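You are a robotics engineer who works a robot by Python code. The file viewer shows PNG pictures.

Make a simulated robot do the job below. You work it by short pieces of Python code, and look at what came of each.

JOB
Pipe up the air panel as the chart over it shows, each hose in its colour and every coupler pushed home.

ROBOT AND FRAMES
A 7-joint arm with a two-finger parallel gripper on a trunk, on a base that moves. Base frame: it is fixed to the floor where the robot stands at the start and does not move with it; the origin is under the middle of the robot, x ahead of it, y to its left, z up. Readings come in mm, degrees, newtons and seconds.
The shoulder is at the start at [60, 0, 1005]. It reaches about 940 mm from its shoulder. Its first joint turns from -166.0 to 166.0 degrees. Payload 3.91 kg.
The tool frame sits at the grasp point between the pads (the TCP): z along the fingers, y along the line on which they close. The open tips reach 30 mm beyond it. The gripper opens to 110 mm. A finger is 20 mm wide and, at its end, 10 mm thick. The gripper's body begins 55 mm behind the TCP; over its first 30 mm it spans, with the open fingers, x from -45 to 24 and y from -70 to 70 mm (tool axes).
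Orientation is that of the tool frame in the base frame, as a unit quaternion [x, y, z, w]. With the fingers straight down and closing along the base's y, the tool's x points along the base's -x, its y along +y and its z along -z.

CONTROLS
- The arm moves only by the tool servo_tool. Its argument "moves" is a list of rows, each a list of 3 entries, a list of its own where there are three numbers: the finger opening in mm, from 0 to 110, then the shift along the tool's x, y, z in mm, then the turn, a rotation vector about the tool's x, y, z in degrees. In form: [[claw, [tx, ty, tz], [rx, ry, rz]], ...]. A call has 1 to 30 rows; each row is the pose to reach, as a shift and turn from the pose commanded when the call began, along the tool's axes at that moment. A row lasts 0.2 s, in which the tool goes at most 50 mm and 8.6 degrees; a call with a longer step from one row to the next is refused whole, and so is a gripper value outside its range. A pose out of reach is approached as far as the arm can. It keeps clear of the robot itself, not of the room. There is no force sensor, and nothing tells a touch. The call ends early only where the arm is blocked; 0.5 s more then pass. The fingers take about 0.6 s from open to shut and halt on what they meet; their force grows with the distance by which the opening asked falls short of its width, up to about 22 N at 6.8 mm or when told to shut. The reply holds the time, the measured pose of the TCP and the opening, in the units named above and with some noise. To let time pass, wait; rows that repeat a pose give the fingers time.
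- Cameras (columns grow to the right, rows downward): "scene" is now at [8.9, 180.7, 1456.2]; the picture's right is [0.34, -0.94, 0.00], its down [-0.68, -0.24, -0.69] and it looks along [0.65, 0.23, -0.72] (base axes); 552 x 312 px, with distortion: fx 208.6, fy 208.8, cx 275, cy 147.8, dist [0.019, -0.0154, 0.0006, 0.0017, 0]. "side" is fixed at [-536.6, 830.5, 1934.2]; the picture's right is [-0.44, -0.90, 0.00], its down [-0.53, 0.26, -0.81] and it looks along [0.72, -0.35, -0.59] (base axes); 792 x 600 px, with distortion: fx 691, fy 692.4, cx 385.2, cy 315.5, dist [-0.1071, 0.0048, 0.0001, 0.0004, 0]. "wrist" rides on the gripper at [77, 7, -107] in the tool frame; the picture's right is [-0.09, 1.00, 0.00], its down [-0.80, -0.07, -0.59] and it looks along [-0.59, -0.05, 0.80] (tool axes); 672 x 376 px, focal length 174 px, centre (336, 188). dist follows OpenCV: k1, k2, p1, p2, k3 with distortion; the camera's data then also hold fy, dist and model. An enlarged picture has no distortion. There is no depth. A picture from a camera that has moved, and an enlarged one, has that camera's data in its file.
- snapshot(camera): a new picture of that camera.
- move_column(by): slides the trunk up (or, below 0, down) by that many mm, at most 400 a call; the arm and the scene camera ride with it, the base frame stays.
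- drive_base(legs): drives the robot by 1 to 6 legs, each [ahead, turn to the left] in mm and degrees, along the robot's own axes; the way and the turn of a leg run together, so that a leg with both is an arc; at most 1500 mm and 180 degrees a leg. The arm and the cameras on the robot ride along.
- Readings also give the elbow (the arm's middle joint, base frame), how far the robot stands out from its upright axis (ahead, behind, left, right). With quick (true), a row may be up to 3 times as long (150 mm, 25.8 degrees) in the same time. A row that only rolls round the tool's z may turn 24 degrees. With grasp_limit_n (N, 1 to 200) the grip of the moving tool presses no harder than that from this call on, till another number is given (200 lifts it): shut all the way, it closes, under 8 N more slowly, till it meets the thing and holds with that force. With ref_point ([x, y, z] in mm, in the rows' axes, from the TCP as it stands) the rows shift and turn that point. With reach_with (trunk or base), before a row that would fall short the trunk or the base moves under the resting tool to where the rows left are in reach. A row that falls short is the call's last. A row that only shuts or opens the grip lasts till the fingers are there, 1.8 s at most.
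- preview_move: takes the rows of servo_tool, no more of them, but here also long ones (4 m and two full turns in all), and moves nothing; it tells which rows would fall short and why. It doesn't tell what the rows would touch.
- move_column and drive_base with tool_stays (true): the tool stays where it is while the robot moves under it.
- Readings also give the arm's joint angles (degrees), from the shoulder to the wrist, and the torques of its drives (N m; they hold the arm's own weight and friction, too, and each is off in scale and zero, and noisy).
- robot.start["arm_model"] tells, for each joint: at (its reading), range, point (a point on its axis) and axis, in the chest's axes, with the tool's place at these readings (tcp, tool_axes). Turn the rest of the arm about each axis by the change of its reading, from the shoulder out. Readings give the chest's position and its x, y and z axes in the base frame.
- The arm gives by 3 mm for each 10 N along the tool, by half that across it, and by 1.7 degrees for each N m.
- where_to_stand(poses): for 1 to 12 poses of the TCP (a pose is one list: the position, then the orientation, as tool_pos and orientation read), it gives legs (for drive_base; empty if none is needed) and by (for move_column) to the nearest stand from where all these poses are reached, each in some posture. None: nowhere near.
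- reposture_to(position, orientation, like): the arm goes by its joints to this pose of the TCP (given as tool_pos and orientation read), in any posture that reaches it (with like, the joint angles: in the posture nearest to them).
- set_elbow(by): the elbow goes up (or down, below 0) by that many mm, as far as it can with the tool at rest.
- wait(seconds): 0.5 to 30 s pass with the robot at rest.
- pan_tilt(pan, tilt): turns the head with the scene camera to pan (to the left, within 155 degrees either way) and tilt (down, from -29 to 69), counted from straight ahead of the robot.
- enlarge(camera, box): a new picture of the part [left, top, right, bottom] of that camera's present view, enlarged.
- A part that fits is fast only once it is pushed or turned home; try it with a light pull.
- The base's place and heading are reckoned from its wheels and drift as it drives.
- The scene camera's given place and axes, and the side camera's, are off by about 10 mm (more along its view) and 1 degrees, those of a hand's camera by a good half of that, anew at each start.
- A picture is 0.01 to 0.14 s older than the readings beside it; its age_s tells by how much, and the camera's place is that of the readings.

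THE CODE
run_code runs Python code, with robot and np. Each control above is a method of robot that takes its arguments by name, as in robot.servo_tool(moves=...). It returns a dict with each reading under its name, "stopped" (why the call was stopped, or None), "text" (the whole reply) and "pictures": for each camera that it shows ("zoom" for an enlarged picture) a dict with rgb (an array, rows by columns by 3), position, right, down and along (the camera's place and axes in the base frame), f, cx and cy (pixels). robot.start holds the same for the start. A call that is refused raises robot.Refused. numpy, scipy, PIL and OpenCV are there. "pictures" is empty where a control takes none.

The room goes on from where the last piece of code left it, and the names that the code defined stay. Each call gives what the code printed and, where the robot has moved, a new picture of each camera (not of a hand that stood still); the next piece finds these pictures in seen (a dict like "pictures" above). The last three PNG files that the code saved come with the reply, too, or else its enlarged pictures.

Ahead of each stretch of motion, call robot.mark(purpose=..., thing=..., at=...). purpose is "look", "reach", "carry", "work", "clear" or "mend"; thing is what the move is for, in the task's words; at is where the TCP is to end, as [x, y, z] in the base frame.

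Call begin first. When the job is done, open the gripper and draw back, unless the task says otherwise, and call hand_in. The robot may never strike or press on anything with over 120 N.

Request:
begin()

```text
The code runs in /workdir/runs/start0.
clock: 0.0
tool_pos: [348.5, -207.3, 1331.3]
orientation: [0.0, 1.0, -0.001, -0.001]
gripper_width: 110.0
joint angles: [21.1, -0.2, -14.5, 70.9, -0.1, 109.3, -35.6]
joint torques: [-0.63, -8.64, 0.44, -7.38, -0.1, 0.16, 0.02]
elbow: [88.9, -23.9, 1386.5]
trunk travel left (down, up): [-450.0, 160.0]
robot x, y, heading: [-0.5, -1.1, -0.3]
stands out: [402.0, 250.0, 268.0, 277.0]
chest position: [-0.6, 0.7, 1004.9]
chest axes: [[1.0, 0.0, 0.0], [0.0, 1.0, 0.0], [0.0, 0.0, 1.0]]
head pan, tilt: [19.7, 46.3]
at 0 s; pictures: scene, wrist, side
```

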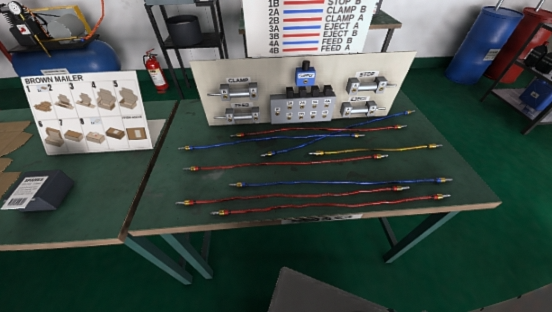

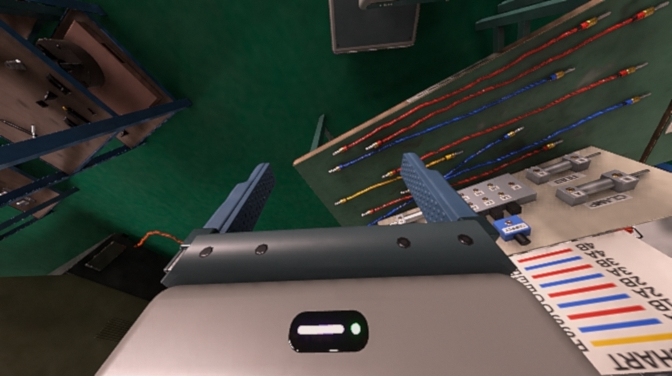

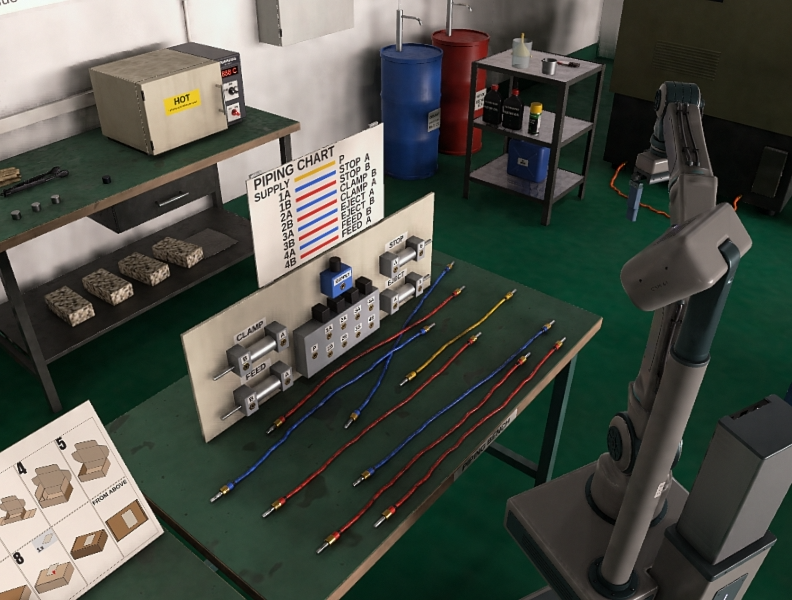

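```python
print(robot.start.keys())
for k,v in robot.start.items():
    if k not in ('pictures','text'): print(k, v)
print({k:{a:b for a,b in v.items() if a!='rgb'} for k,v in robot.start['pictures'].items()})
robot.enlarge(camera='side', box=[230,110,410,290])
robot.enlarge(camera='side', box=[280,220,450,390])
robot.enlarge(camera='side', box=[180,290,350,450])
```

```text
dict_keys(['stopped', 'text', 'clock', 'tool_pos', 'orientation', 'gripper_width', 'joint angles', 'joint torques', 'elbow', 'trunk travel left (down, up)', 'robot x, y, heading', 'stands out', 'chest position', 'chest axes', 'head pan, tilt', 'pictures', 'arm_model'])
stopped None
clock 0.0
tool_pos [348.5, -207.3, 1331.3]
orientation [0.0, 1.0, -0.001, -0.001]
gripper_width 110.0
joint angles [21.1, -0.2, -14.5, 70.9, -0.1, 109.3, -35.6]
joint torques [-0.63, -8.64, 0.44, -7.38, -0.1, 0.16, 0.02]
elbow [88.9, -23.9, 1386.5]
trunk travel left (down, up) [-450.0, 160.0]
robot x, y, heading [-0.5, -1.1, -0.3]
stands out [402.0, 250.0, 268.0, 277.0]
chest position [-0.6, 0.7, 1004.9]
chest axes [[1.0, 0.0, 0.0], [0.0, 1.0, 0.0], [0.0, 0.0, 1.0]]
head pan, tilt [19.7, 46.3]
arm_model {'at': [21.07, -0.18, -14.54, 70.85, -0.06, 109.31, -35.62], 'range': [[-164.0, 164.0], [-84.0, 118.0], [-147.0, 147.0], [2.0, 147.0], [-164.0, 164.0], [-115.0, 115.0], [-172.0, 172.0]], 'point': [[60.0, 0.0, -159.9], [60.0, 0.0, 0.1], [59.7, 0.1, 114.1], [89.6, -21.6, 380.2], [165.4, -75.9, 452.9], [347.9, -206.8, 531.6], [347.9, -206.8, 461.6]], 'axis': [[0.0, 0.0, -1.0], [0.3595, 0.9331, 0.0], [-0.0029, 0.0011, 1.0], [0.5823, 0.813, 0.0008], [0.767, -0.5498, 0.3308], [0.5826, 0.8128, -0.0001], [0.0, -0.0001, -1.0]], 'slides': [False, False, False, False, False, False, False], 'tcp': [347.9, -206.8, 326.6], 'tool_axes':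 [[-1.0, 0.0002, 0.0], [0.0002, 1.0, -0.0001], [0.0, -0.0001, -1.0]]}
{'scene': {'position': array([   8.9,  180.7, 1456.2]), 'right': array([ 0.3374, -0.9414,  0.    ]), 'down': array([-0.6809, -0.2441, -0.6905]), 'along': array([ 0.65  ,  0.233 , -0.7233]), 'f': 208.6, 'cx': 275.0, 'cy': 147.8, 'fy': 208.8, 'dist': array([ 0.019 , -0.0154,  0.0006,  0.0017,  0.    ]), 'model': 'radial', 'age_s': 0.034}, 'wrist': {'position': array([ 271. , -199.8, 1438.4]), 'right': array([ 8.770e-02,  9.961e-01, -4.000e-04]), 'down': array([ 0.8016, -0.0703,  0.5937]), 'along': array([ 0.5914, -0.0524, -0.8046]), 'f': 174.4, 'cx': 336.0, 'cy': 188.0, 'age_s': 0.044}, 'side': {'position': array([-536.6,  830.5, 1934.2]), 'right': array([-0.4395, -0.8982,  0.    ]), 'down': array([-0.5307,  0.2597, -0.8068]), 'along': array([ 0.7247, -0.3546, -0.5908]), 'f': 691.0, 'cx': 385.2, 'cy': 315.5, 'fy': 692.4, 'dist': array([-1.071e-01,  4.800e-03,  1.000e-04,  4.000e-04,  0.000e+00]), 'model': 'radial', 'age_s': 0.041}}
at 0 s; pictures: 002_zoom.png, 003_zoom.png, 004_zoom.png
```

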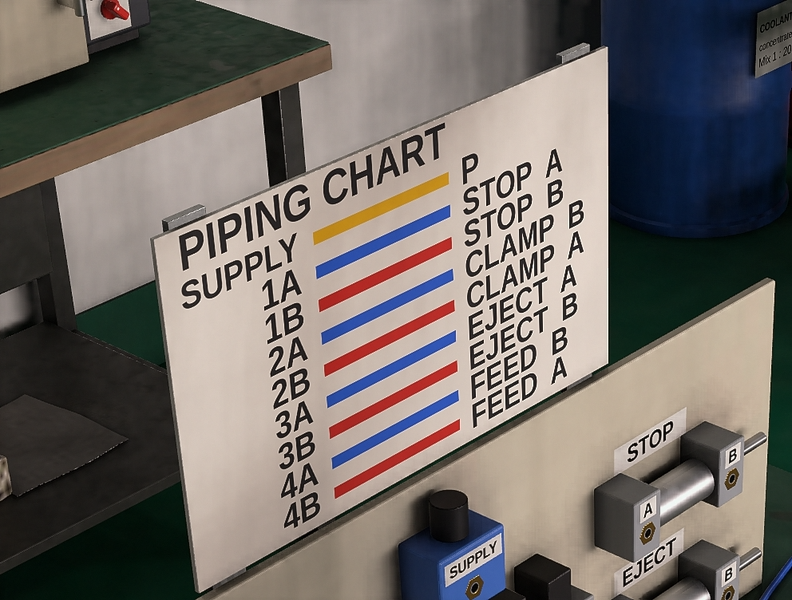

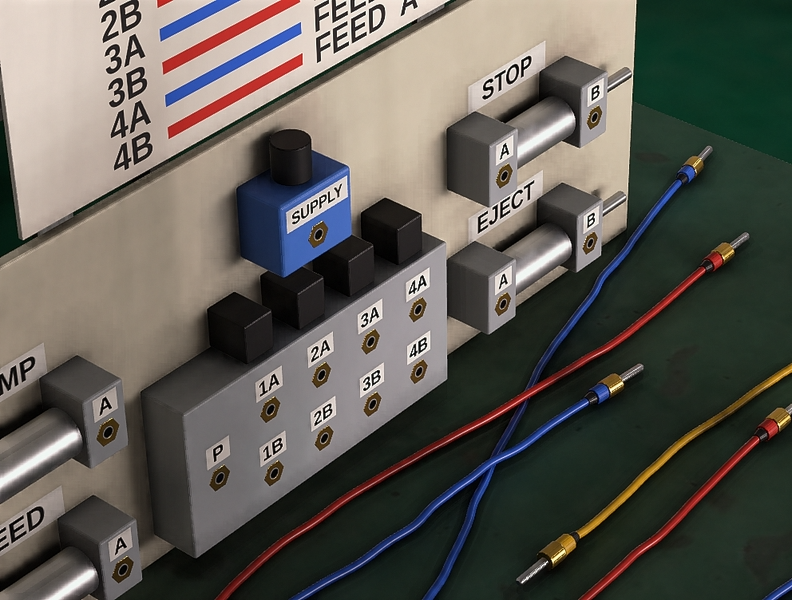

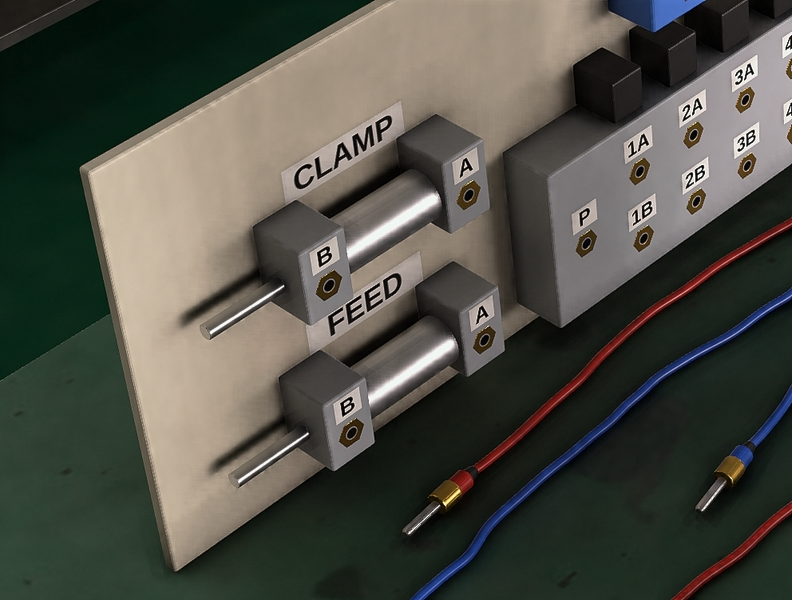

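```python
robot.enlarge(camera='side', box=[380,240,620,420])
robot.enlarge(camera='side', box=[190,390,450,587])
robot.enlarge(camera='scene', box=[160,50,470,230])
```

```text
at 0 s; pictures: 005_zoom.png, 006_zoom.png, 007_zoom.png
```

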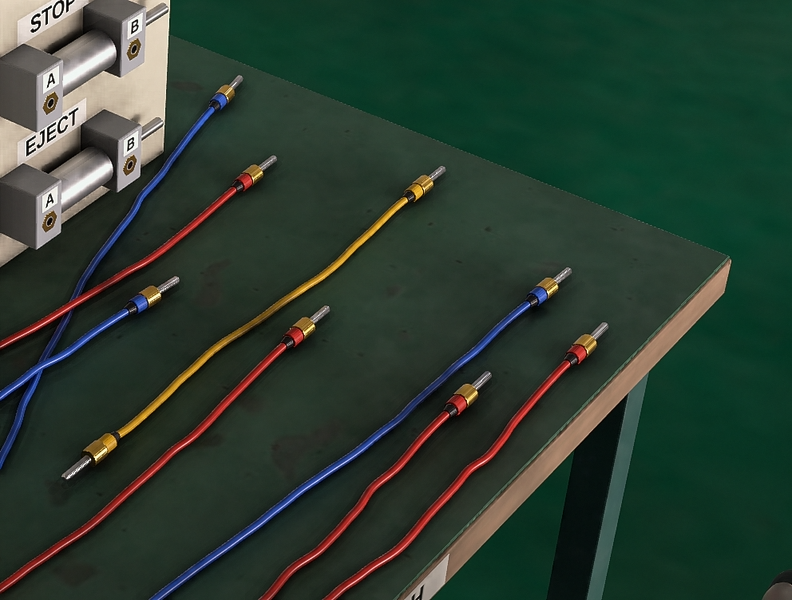

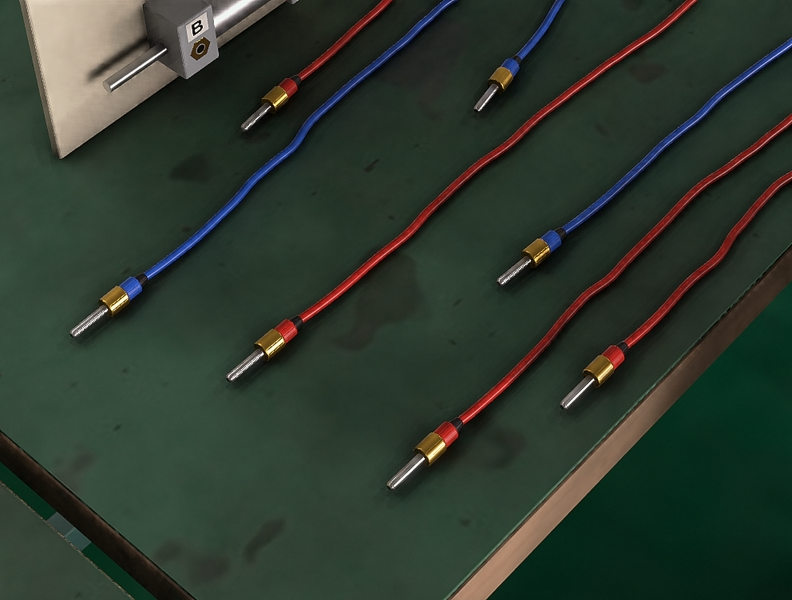

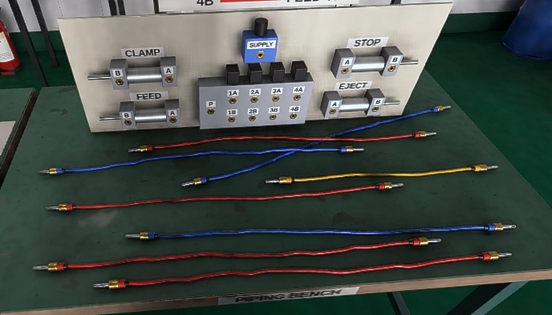

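```python
robot.enlarge(camera='side', box=[100,230,600,600])
robot.enlarge(camera='side', box=[400,330,720,572])
robot.enlarge(camera='wrist', box=[290,0,672,300])
```

```text
at 0 s; pictures: 008_zoom.png, 009_zoom.png, 010_zoom.png
```

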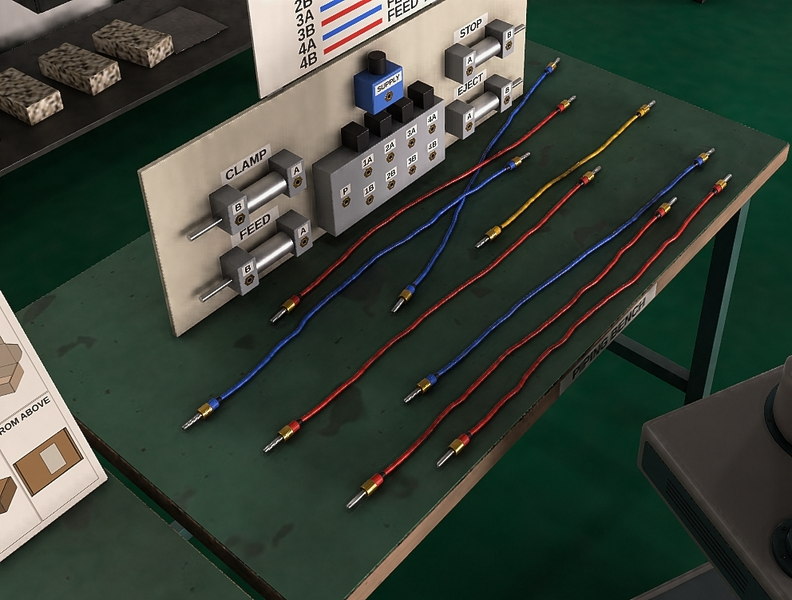

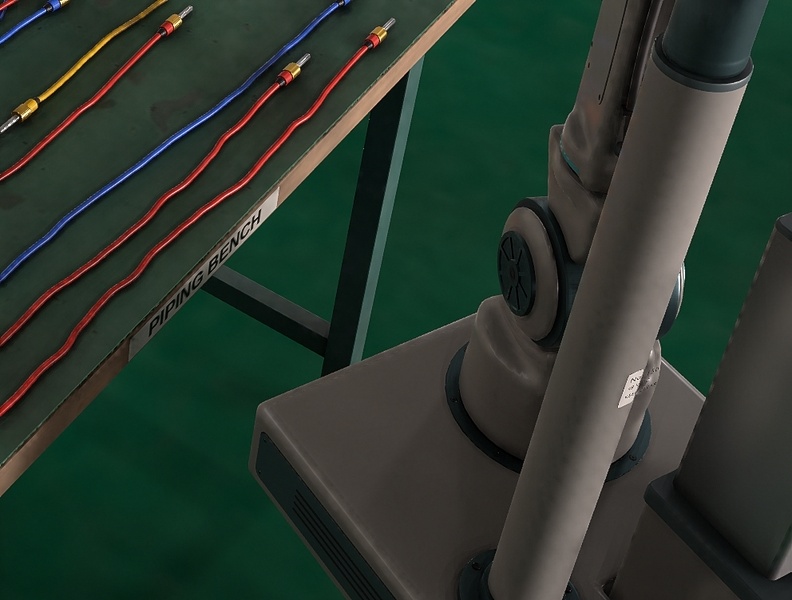

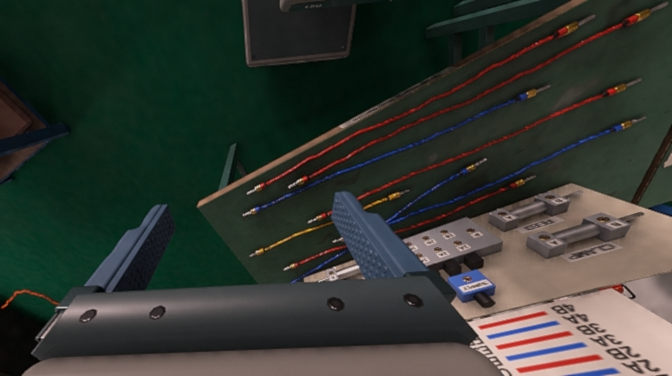

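```python
robot.enlarge(camera='side', box=[0,130,320,420])
robot.enlarge(camera='side', box=[440,0,792,267])
robot.enlarge(camera='scene', box=[0,0,276,156])
```

```text
at 0 s; pictures: 011_zoom.png, 012_zoom.png, 013_zoom.png
```

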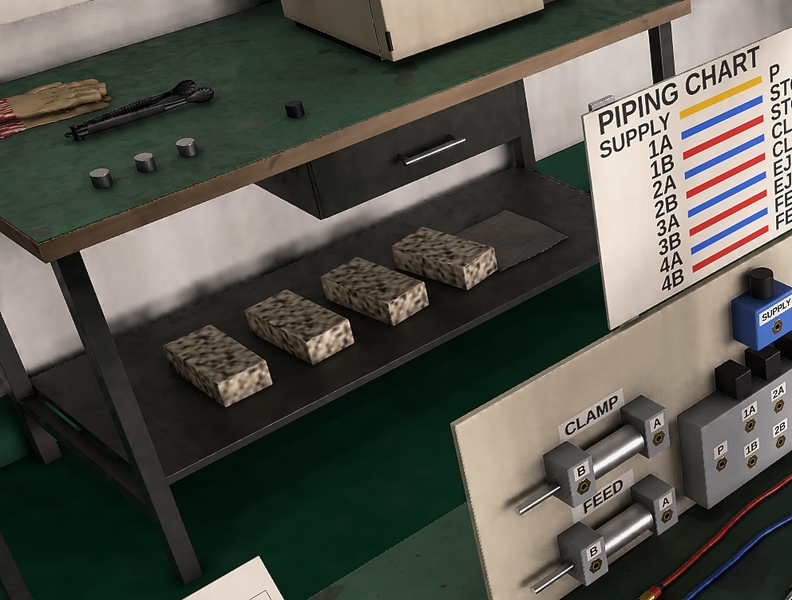

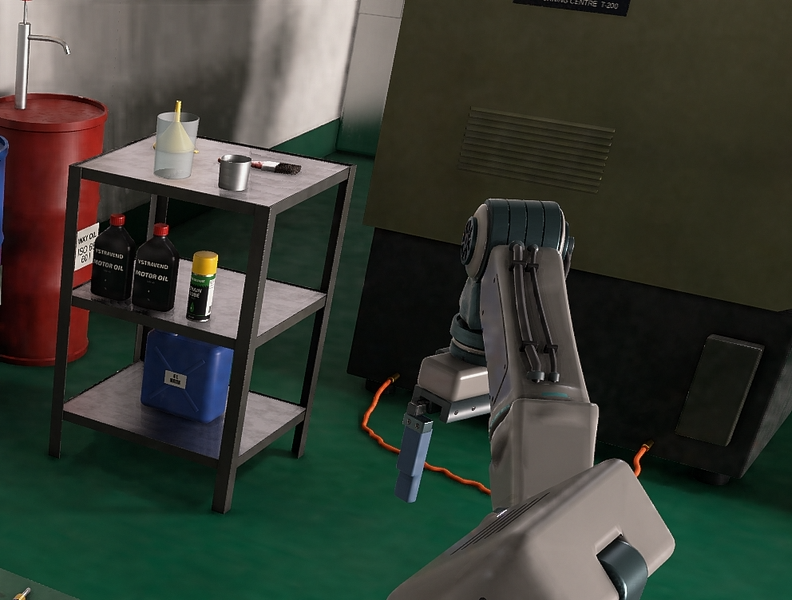

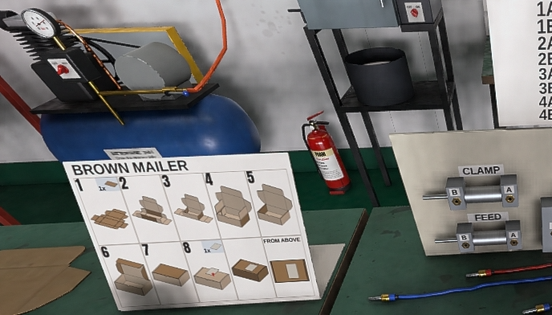

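```python
robot.enlarge(camera='scene', box=[276,0,552,156])
robot.enlarge(camera='scene', box=[0,140,300,312])
robot.enlarge(camera='scene', box=[252,140,552,312])
```

```text
at 0 s; pictures: 014_zoom.png, 015_zoom.png, 016_zoom.png
```

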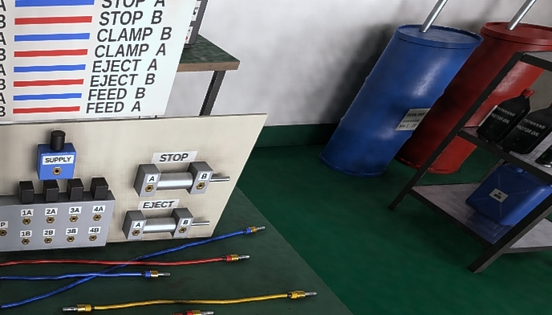

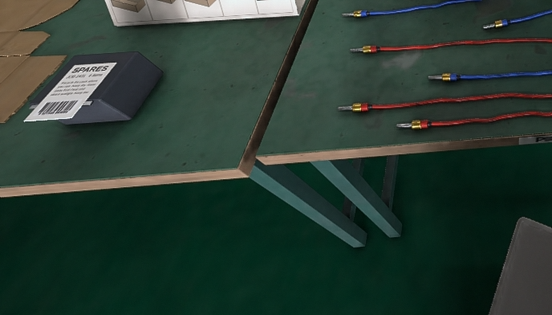

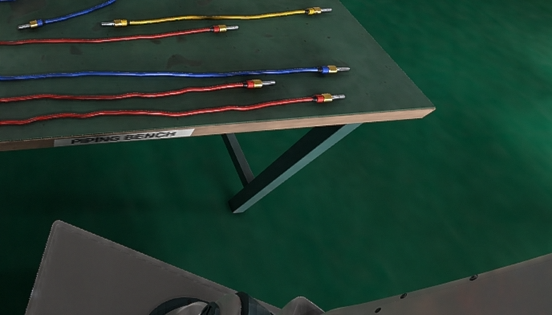

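```python
import cv2, numpy as np
from PIL import Image, ImageDraw
from scipy.spatial.transform import Rotation as R
from scipy.optimize import least_squares
np.set_printoptions(precision=1, suppress=True, linewidth=160)
def K(p):
    return np.array([[p['f'],0,p['cx']],[0,p.get('fy',p['f']),p['cy']],[0,0,1.]])
def Rm(p): return np.array([p['right'],p['down'],p['along']],float)
def ray(p,uv):
    uv=np.array(uv,float).reshape(-1,1,2)
    d=p.get('dist')
    n=cv2.undistortPoints(uv,K(p),None if d is None else np.array(d,float)).reshape(-1,2)
    v=np.c_[n,np.ones(len(n))]@Rm(p)
    v/=np.linalg.norm(v,axis=1,keepdims=True)
    return v[0] if len(v)==1 else v
def proj(p,X):
    X=np.array(X,float).reshape(-1,3)
    c=(X-p['position'])@Rm(p).T
    d=p.get('dist')
    uv,_=cv2.projectPoints(c.reshape(-1,1,3),np.zeros(3),np.zeros(3),K(p),None if d is None else np.array(d,float))
    uv=uv.reshape(-1,2)
    return uv[0] if len(uv)==1 else uv
def tri(obs):
    A=np.zeros((3,3));b=np.zeros(3)
    for p,uv in obs:
        d=ray(p,uv);M=np.eye(3)-np.outer(d,d);A+=M;b+=M@p['position']
    X=np.linalg.solve(A,b)
    res=[np.linalg.norm(np.cross(X-p['position'],ray(p,uv))) for p,uv in obs]
    return X,res
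def onz(p,uv,z):
    d=ray(p,uv);o=np.array(p['position'],float);return o+d*(z-o[2])/d[2]
def onplane(p,uv,P0,n):
    d=ray(p,uv);o=np.array(p['position'],float);return o+d*(np.dot(P0-o,n)/np.dot(d,n))
def meta(p): return {a:b for a,b in p.items() if a!='rgb'}
def zoom(cam,box):
    return robot.enlarge(camera=cam,box=[int(round(b)) for b in box])['pictures']['zoom']
def save(p,name,s=1):
    im=Image.fromarray(p['rgb'] if isinstance(p,dict) else p)
    if s!=1: im=im.resize((int(im.width*s),int(im.height*s)),Image.BICUBIC)
    im.save(name)
S0=robot.start['pictures']
zA=zoom('scene',[260,60,352,130]); zB=zoom('scene',[195,68,287,128]); zC=zoom('scene',[325,65,417,125])
for z in (zA,zB,zC): print(z['rgb'].shape, meta(z))
save(zA,'a.png',2);save(zB,'b.png',2);save(zC,'c.png',2)
```

```text
(315, 552, 3) {'position': array([   8.9,  180.7, 1456.2]), 'right': array([ 0.3, -0.9,  0. ]), 'down': array([-0.7, -0.2, -0.7]), 'along': array([ 0.7,  0.2, -0.7]), 'f': 939.6, 'cx': 137.2, 'cy': 394.3, 'age_s': 0.034}
(315, 552, 3) {'position': array([   8.9,  180.7, 1456.2]), 'right': array([ 0.3, -0.9,  0. ]), 'down': array([-0.7, -0.2, -0.7]), 'along': array([ 0.7,  0.2, -0.7]), 'f': 1097.3, 'cx': 454.6, 'cy': 418.6, 'age_s': 0.034}
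(315, 552, 3) {'position': array([   8.9,  180.7, 1456.2]), 'right': array([ 0.3, -0.9,  0. ]), 'down': array([-0.7, -0.2, -0.7]), 'along': array([ 0.7,  0.2, -0.7]), 'f': 1097.3, 'cx': -225.1, 'cy': 433.7, 'age_s': 0.034}
at 0 s; pictures: a.png, b.png, c.png
```

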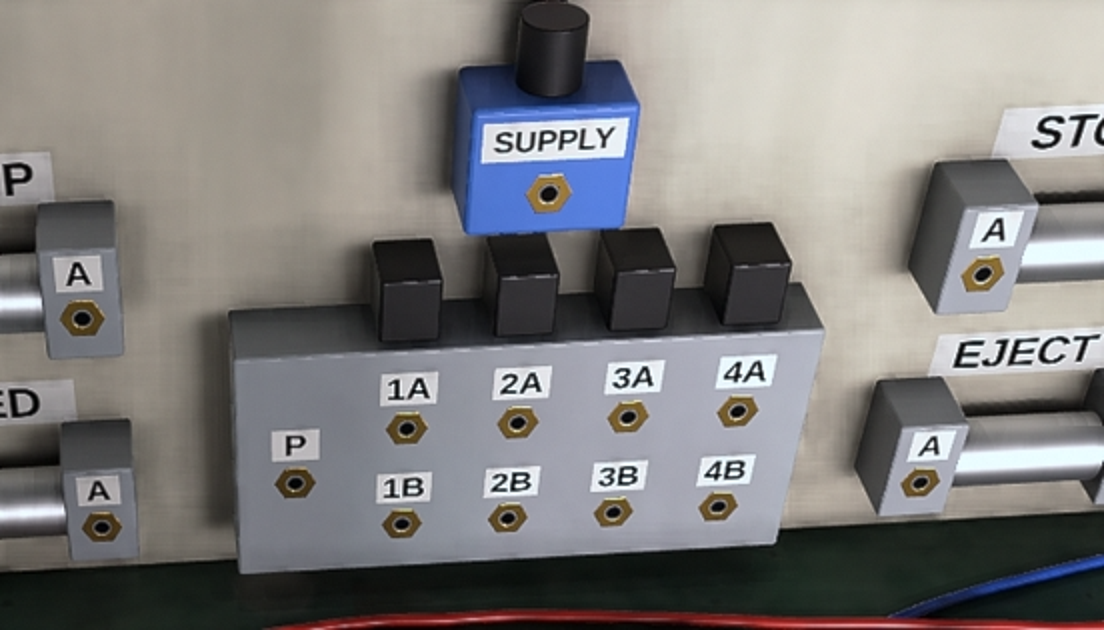

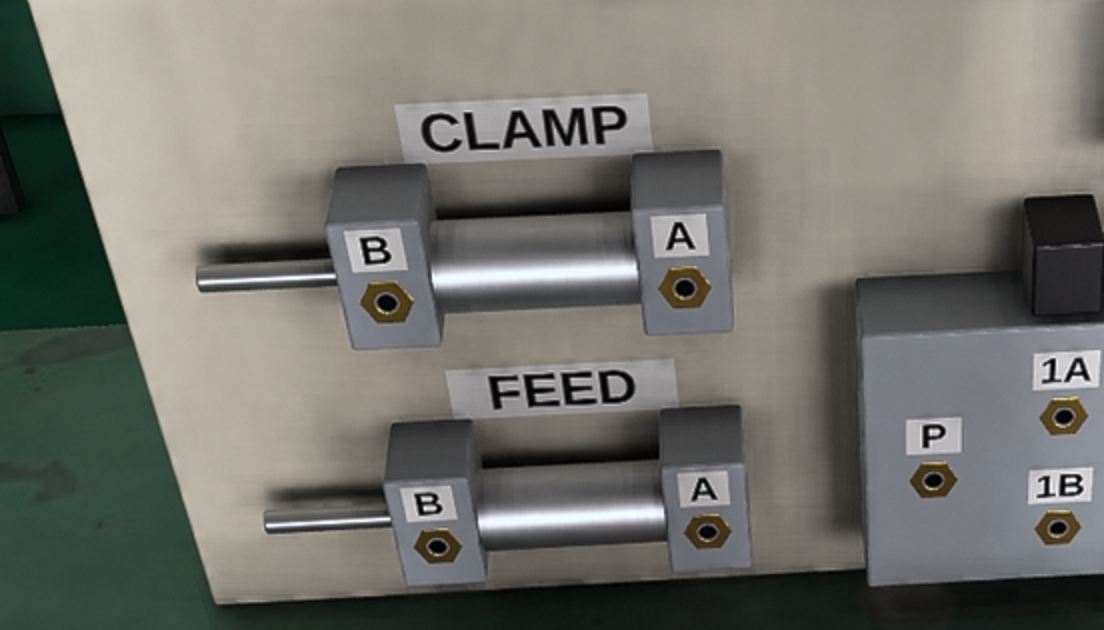

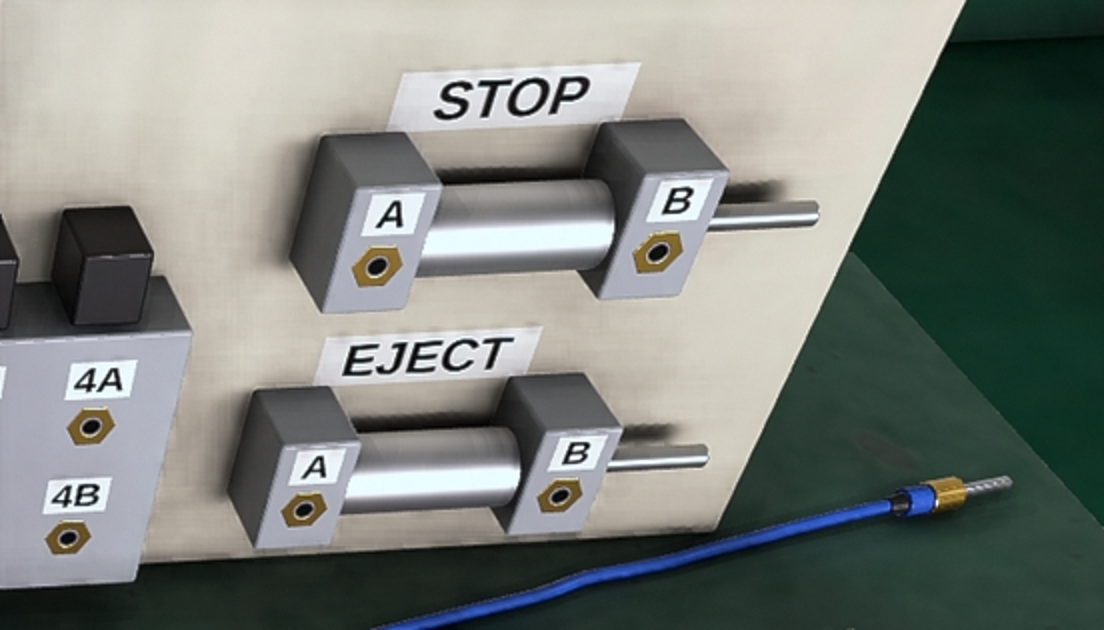

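```python
from scipy import ndimage as ndi
def refine_hole(p,uv,r=12):
    # centre of the dark hole near uv
    im=p['rgb'].astype(float); u,v=uv
    u0,v0=int(round(u)),int(round(v))
    sub=im[max(v0-r,0):v0+r+1,max(u0-r,0):u0+r+1].max(axis=2)
    oy,ox=max(v0-r,0),max(u0-r,0)
    sm=ndi.gaussian_filter(sub,0.7)
    yy,xx=np.mgrid[:sub.shape[0],:sub.shape[1]]
    near=np.hypot(xx+ox-u,yy+oy-v)<r*0.6
    mn=sm[near].min(); iy,ix=np.argwhere((sm==mn)&near)[0]
    thr=mn+0.45*(np.median(sub)-mn)
    lab,n=ndi.label(sub<thr); m=lab==lab[iy,ix]
    w=ndi.binary_dilation(m)*np.clip(thr+ (thr-mn)*0.5-sub,0,(thr-mn))
    return np.array([(w*xx).sum()/w.sum()+ox,(w*yy).sum()/w.sum()+oy]), m.sum()
names=['SUP','P','1A','2A','3A','4A','1B','2B','3B','4B','CLB','CLA','FDB','FDA','STA','STB','EJA','EJB']
sc={}
for n,uv in {'SUP':(548,193),'P':(295,483),'1A':(407,428),'2A':(517,422),'3A':(627,416),'4A':(738,411),'1B':(401,523),'2B':(508,517),'3B':(613,512),'4B':(717,506)}.items():
    c,a=refine_hole(zA,np.array(uv)/2,8); sc[n]=(zA,c)
for n,uv in {'CLB':(386,301),'CLA':(685,287),'FDB':(438,546),'FDA':(707,532)}.items():
    c,a=refine_hole(zB,np.array(uv)/2,8); sc[n]=(zB,c)
for n,uv in {'STA':(377,266),'STB':(658,252),'EJA':(304,509),'EJB':(560,495)}.items():
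    c,a=refine_hole(zC,np.array(uv)/2,8); sc[n]=(zC,c)
zD=zoom('side',[280,220,450,390]); zE=zoom('side',[180,290,350,450])
sd={}
for n,uv in {'SUP':(318,236),'P':(219,478),'1A':(270,409),'2A':(321,374),'3A':(371,342),'4A':(418,309),'1B':(274,473),'2B':(324,437),'3B':(373,404),'4B':(419,371),'STA':(505,175),'STB':(595,117),'EJA':(503,304),'EJB':(591,242)}.items():
    c,a=refine_hole(zD,uv,8); sd[n]=(zD,c)
for n,uv in {'CLB':(329,285),'CLA':(468,195),'FDB':(351,432),'FDA':(485,340)}.items():
    c,a=refine_hole(zE,uv,8); sd[n]=(zE,c)
P0={}
for n in names:
    X,res=tri([sc[n],sd[n]]); P0[n]=X; print(n,X,np.round(res,1),sc[n][1],sd[n][1])
```

```text
SUP [ 729.6  322.3 1042. ] [15.1 15.1] [274.   96.5] [318.2 234.1]
P [692.8 419.7 892.1] [13.9 13.9] [147.2 241.2] [219.5 477.8]
1A [713.5 372.  921. ] [14.3 14.3] [203. 214.] [270.2 409.2]
2A [735.3 324.2 920.7] [14.8 14.8] [258.5 211. ] [321.3 374.5]
3A [757.4 276.4 920.2] [15.4 15.4] [313.7 208.1] [370.4 341.4]
4A [779.  228.6 920.1] [16. 16.] [368.6 205.2] [417.7 309.3]
1B [716.3 371.9 862.1] [14.3 14.3] [200.5 261.6] [273.9 473. ]
2B [738.7 323.9 861.4] [14.7 14.7] [253.5 258.8] [324.  437.8]
3B [760.8 275.8 861. ] [15.1 15.1] [306.2 255.8] [372.4 403.7]
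4B [783.3 227.7 860.2] [15.8 15.8] [358.8 252.9] [418.6 371.3]
CLB [603.5 604.9 992.2] [12.3 12.3] [193.1 151. ] [328.8 285.1]
CLA [649.5 504.7 991.5] [13.3 13.3] [342.  143.7] [468.5 194.8]
FDB [606.9 605.6 873.8] [12.2 12.2] [218.5 272.9] [351.4 432.6]
FDA [653.9 505.  872.2] [13.1 13.1] [353.5 265.6] [484.2 339.6]
STA [812.  139.8 992.6] [17. 17.] [188.1 132.8] [504.  175.4]
STB [852.3  41.2 995.4] [18.1 18.1] [328.7 125.9] [594.1 117.1]
EJA [823.7 136.5 868.9] [16.7 16.7] [151.6 254.6] [502.8 303.5]
EJB [867.9  35.5 869.8] [17.9 17.9] [279.6 247.6] [589.9 242.6]
at 0 s; pictures: 020_zoom.png, 021_zoom.png
```

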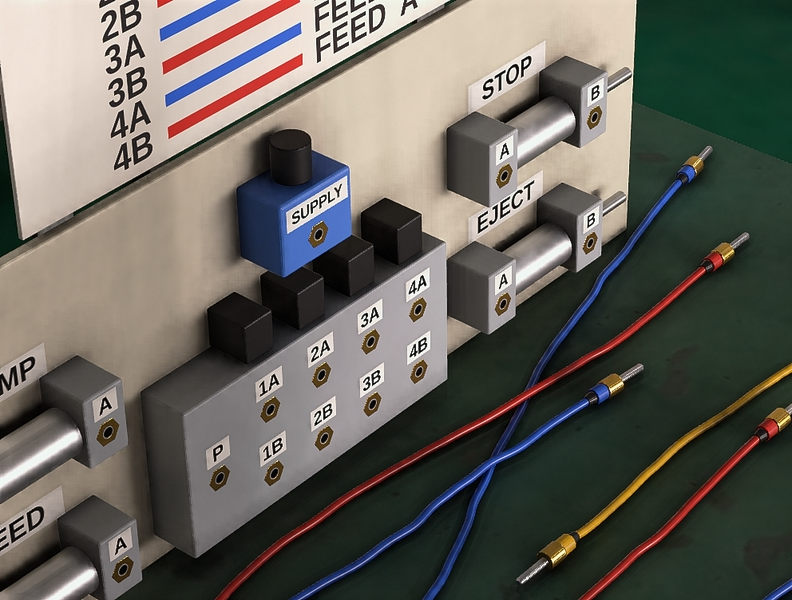

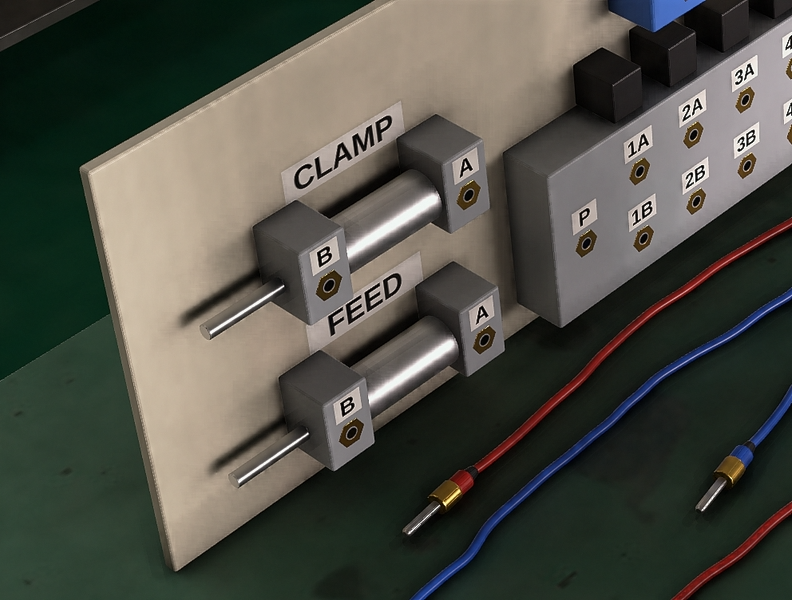

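```python
z1=zoom('side',[300,470,432,570]); z2=zoom('wrist',[440,130,660,253]); z3=zoom('scene',[165,170,257,222])
save(z1,'a.png',1.5);save(z2,'b.png',2);save(z3,'c.png',2)
for z in (z1,z2,z3): print(z['rgb'].shape, meta(z))
```

```text
(600, 792, 3) {'position': array([-536.6,  830.5, 1934.2]), 'right': array([-0.4, -0.9,  0. ]), 'down': array([-0.5,  0.3, -0.8]), 'along': array([ 0.7, -0.4, -0.6]), 'f': 4021.1, 'cx': 509.9, 'cy': -902.5, 'age_s': 0.041}
(376, 672, 3) {'position': array([ 271. , -199.8, 1438.4]), 'right': array([ 0.1,  1. , -0. ]), 'down': array([ 0.8, -0.1,  0.6]), 'along': array([ 0.6, -0.1, -0.8]), 'f': 532.8, 'cx': -317.7, 'cy': 177.3, 'age_s': 0.044}
(315, 552, 3) {'position': array([   8.9,  180.7, 1456.2]), 'right': array([ 0.3, -0.9,  0. ]), 'down': array([-0.7, -0.2, -0.7]), 'along': array([ 0.7,  0.2, -0.7]), 'f': 1254.5, 'cx': 660.2, 'cy': -131.5, 'age_s': 0.034}
at 0 s; pictures: a.png, b.png, c.png
```

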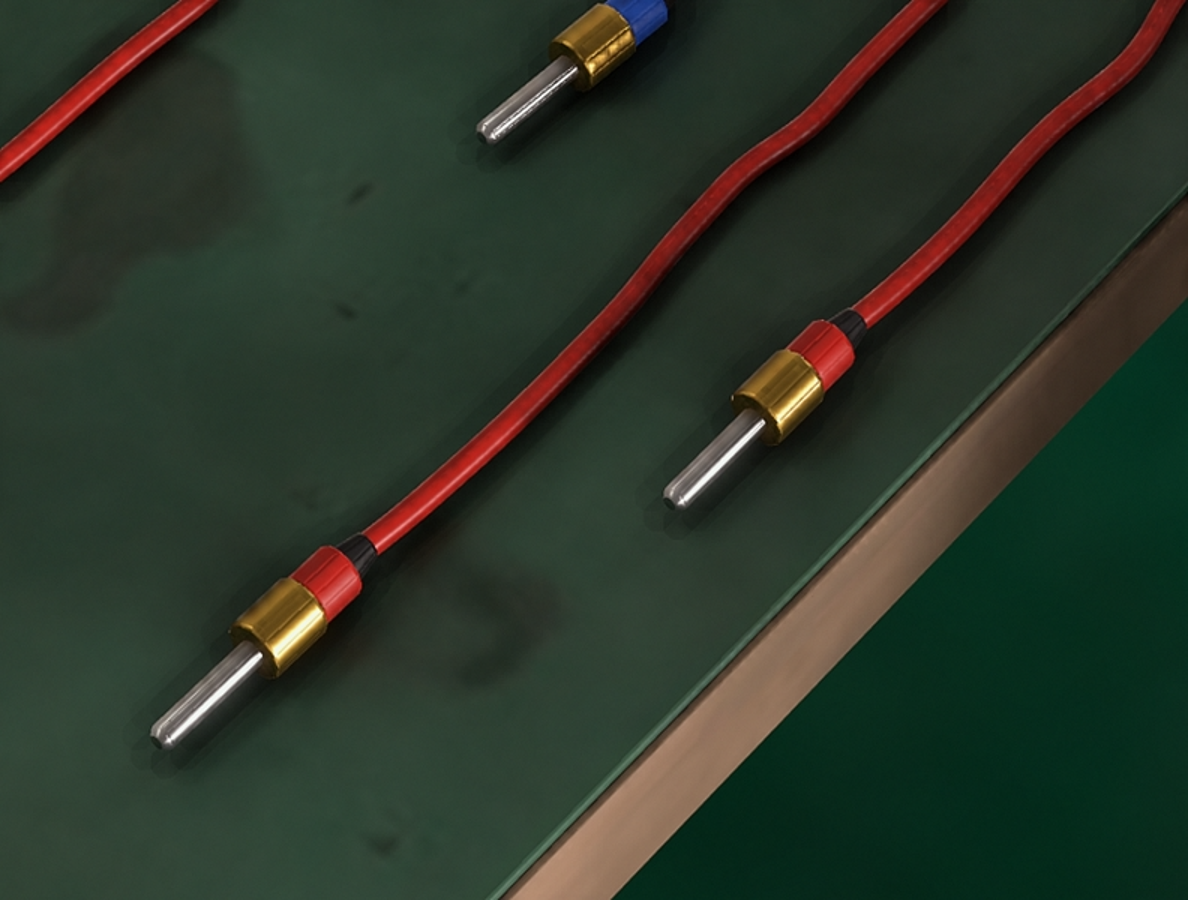

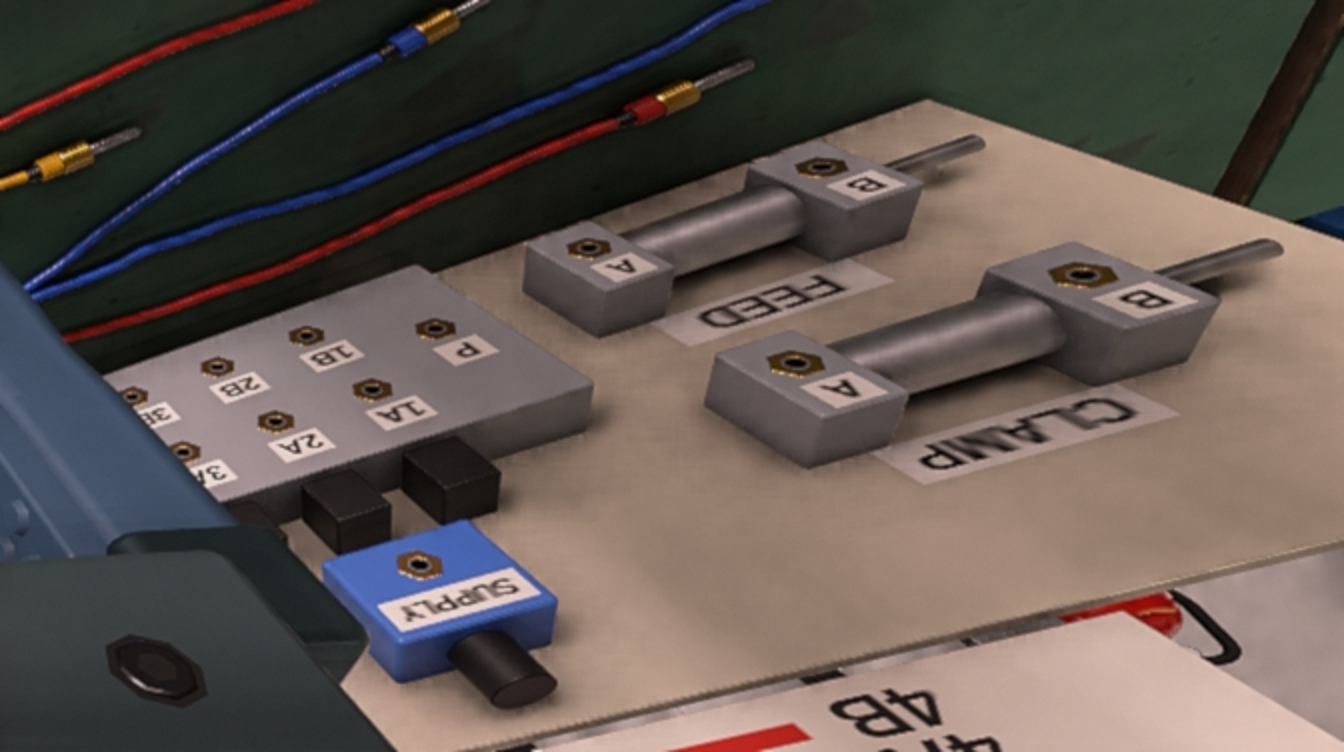

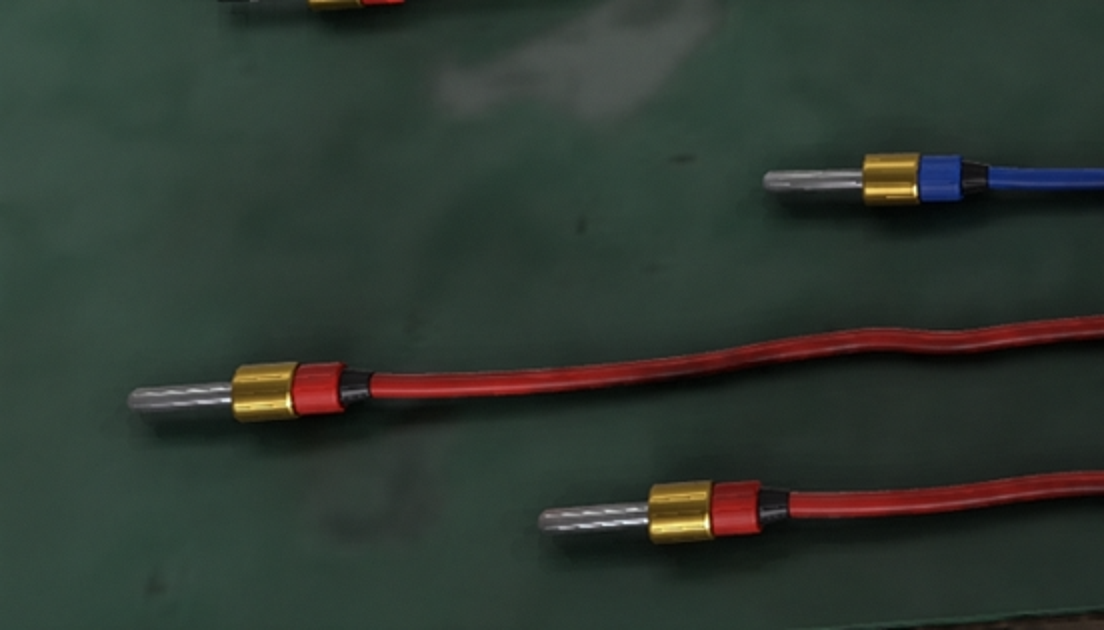

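```python
wr={}
for n,uv in {'SUP':(419,565),'P':(435,329),'1A':(372,389),'2A':(276,421),'1B':(306,336),'2B':(217,367),'CLB':(1083,274),'CLA':(796,363),'FDB':(822,167),'FDA':(588,247)}.items():
    wr[n]=(z2,np.array(uv)/2-0.25)
ends_scene={'b1R':(408,112),'b1L':(268,154),'r2R':(399,127),'r2L':(240,135),'b3R':(356,135),'b3L':(187,148),'y4R':(433,146),'y4L':(319,152),'r5R':(379,157),'r5L':(194,168),'b6R':(442,180),'b6L':(239,185),'r7R':(399,188),'r7L':(188,202),'r8R':(440,197),'r8L':(222,212)}
ends_side={'b1R':(450,266),'b1L':(353,417),'r2R':(457,291),'r2L':(279,423),'b3R':(427,328),'b3L':(226,489),'y4R':(509,295),'y4L':(411,376),'r5R':(473,339),'r5L':(276,504),'b6R':(547,326),'b6L':(365,474),'r7R':(523,360),'r7L':(331,538),'r8R':(559,344),'r8L':(388,512)}
def crop_at(cam,uv,W=None):
    # 6x enlargement around uv; returns picture
    w,h={'scene':(552,312),'side':(792,600),'wrist':(672,376)}[cam]
    bw,bh=w/6,h/6
    l=min(max(uv[0]-bw/2,0),w-bw); t=min(max(uv[1]-bh/2,0),h-bh)
    return zoom(cam,[l,t,l+bw,t+bh])
def sub(p,uv,r):
    # square crop of picture p as a picture of its own
    u0,v0=int(round(uv[0]))-r,int(round(uv[1]))-r
    H,W=p['rgb'].shape[:2]
    pad=np.pad(p['rgb'],((2*r,2*r),(2*r,2*r),(0,0)))
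    q=dict(p); q['rgb']=pad[v0+2*r:v0+4*r,u0+2*r:u0+4*r]; q['cx']=p['cx']-u0; q['cy']=p['cy']-v0
    return q
def recenter(p0,uv,z):
    return proj(z,p0['position']+1000*ray(p0,uv))
EC={};ES={}
for n in ends_scene:
    z=crop_at('scene',ends_scene[n]); EC[n]=sub(z,recenter(S0['scene'],ends_scene[n],z),75)
    z=crop_at('side',ends_side[n]); ES[n]=sub(z,recenter(S0['side'],ends_side[n],z),100)
def sheet(D,cols,s,name,marks=None):
    ks=list(D); h,w=D[ks[0]]['rgb'].shape[:2]; W,H=int(w*s),int(h*s)
    im=Image.new('RGB',(W*cols,H*((len(ks)+cols-1)//cols))); d=ImageDraw.Draw(im)
    for i,k in enumerate(ks):
        ox,oy=W*(i%cols),H*(i//cols)
        im.paste(Image.fromarray(D[k]['rgb']).resize((W,H),Image.BICUBIC),(ox,oy)); d.text((ox+3,oy+3),k,fill='white')
        if marks and k in marks:
            for u,v in np.array(marks[k]).reshape(-1,2):
                x,y=ox+(u+.5)*s-.5,oy+(v+.5)*s-.5; d.line([x-3,y,x+3,y],fill='cyan'); d.line([x,y-3,x,y+3],fill='cyan')
    im.save(name)
sheet(EC,4,2,'a.png'); sheet(ES,4,1.5,'b.png')
zz=zoom('scene',[0,165,92,217]); save(zz,'c.png',1.5)
```

```text
at 0 s; pictures: a.png, b.png, c.png
```

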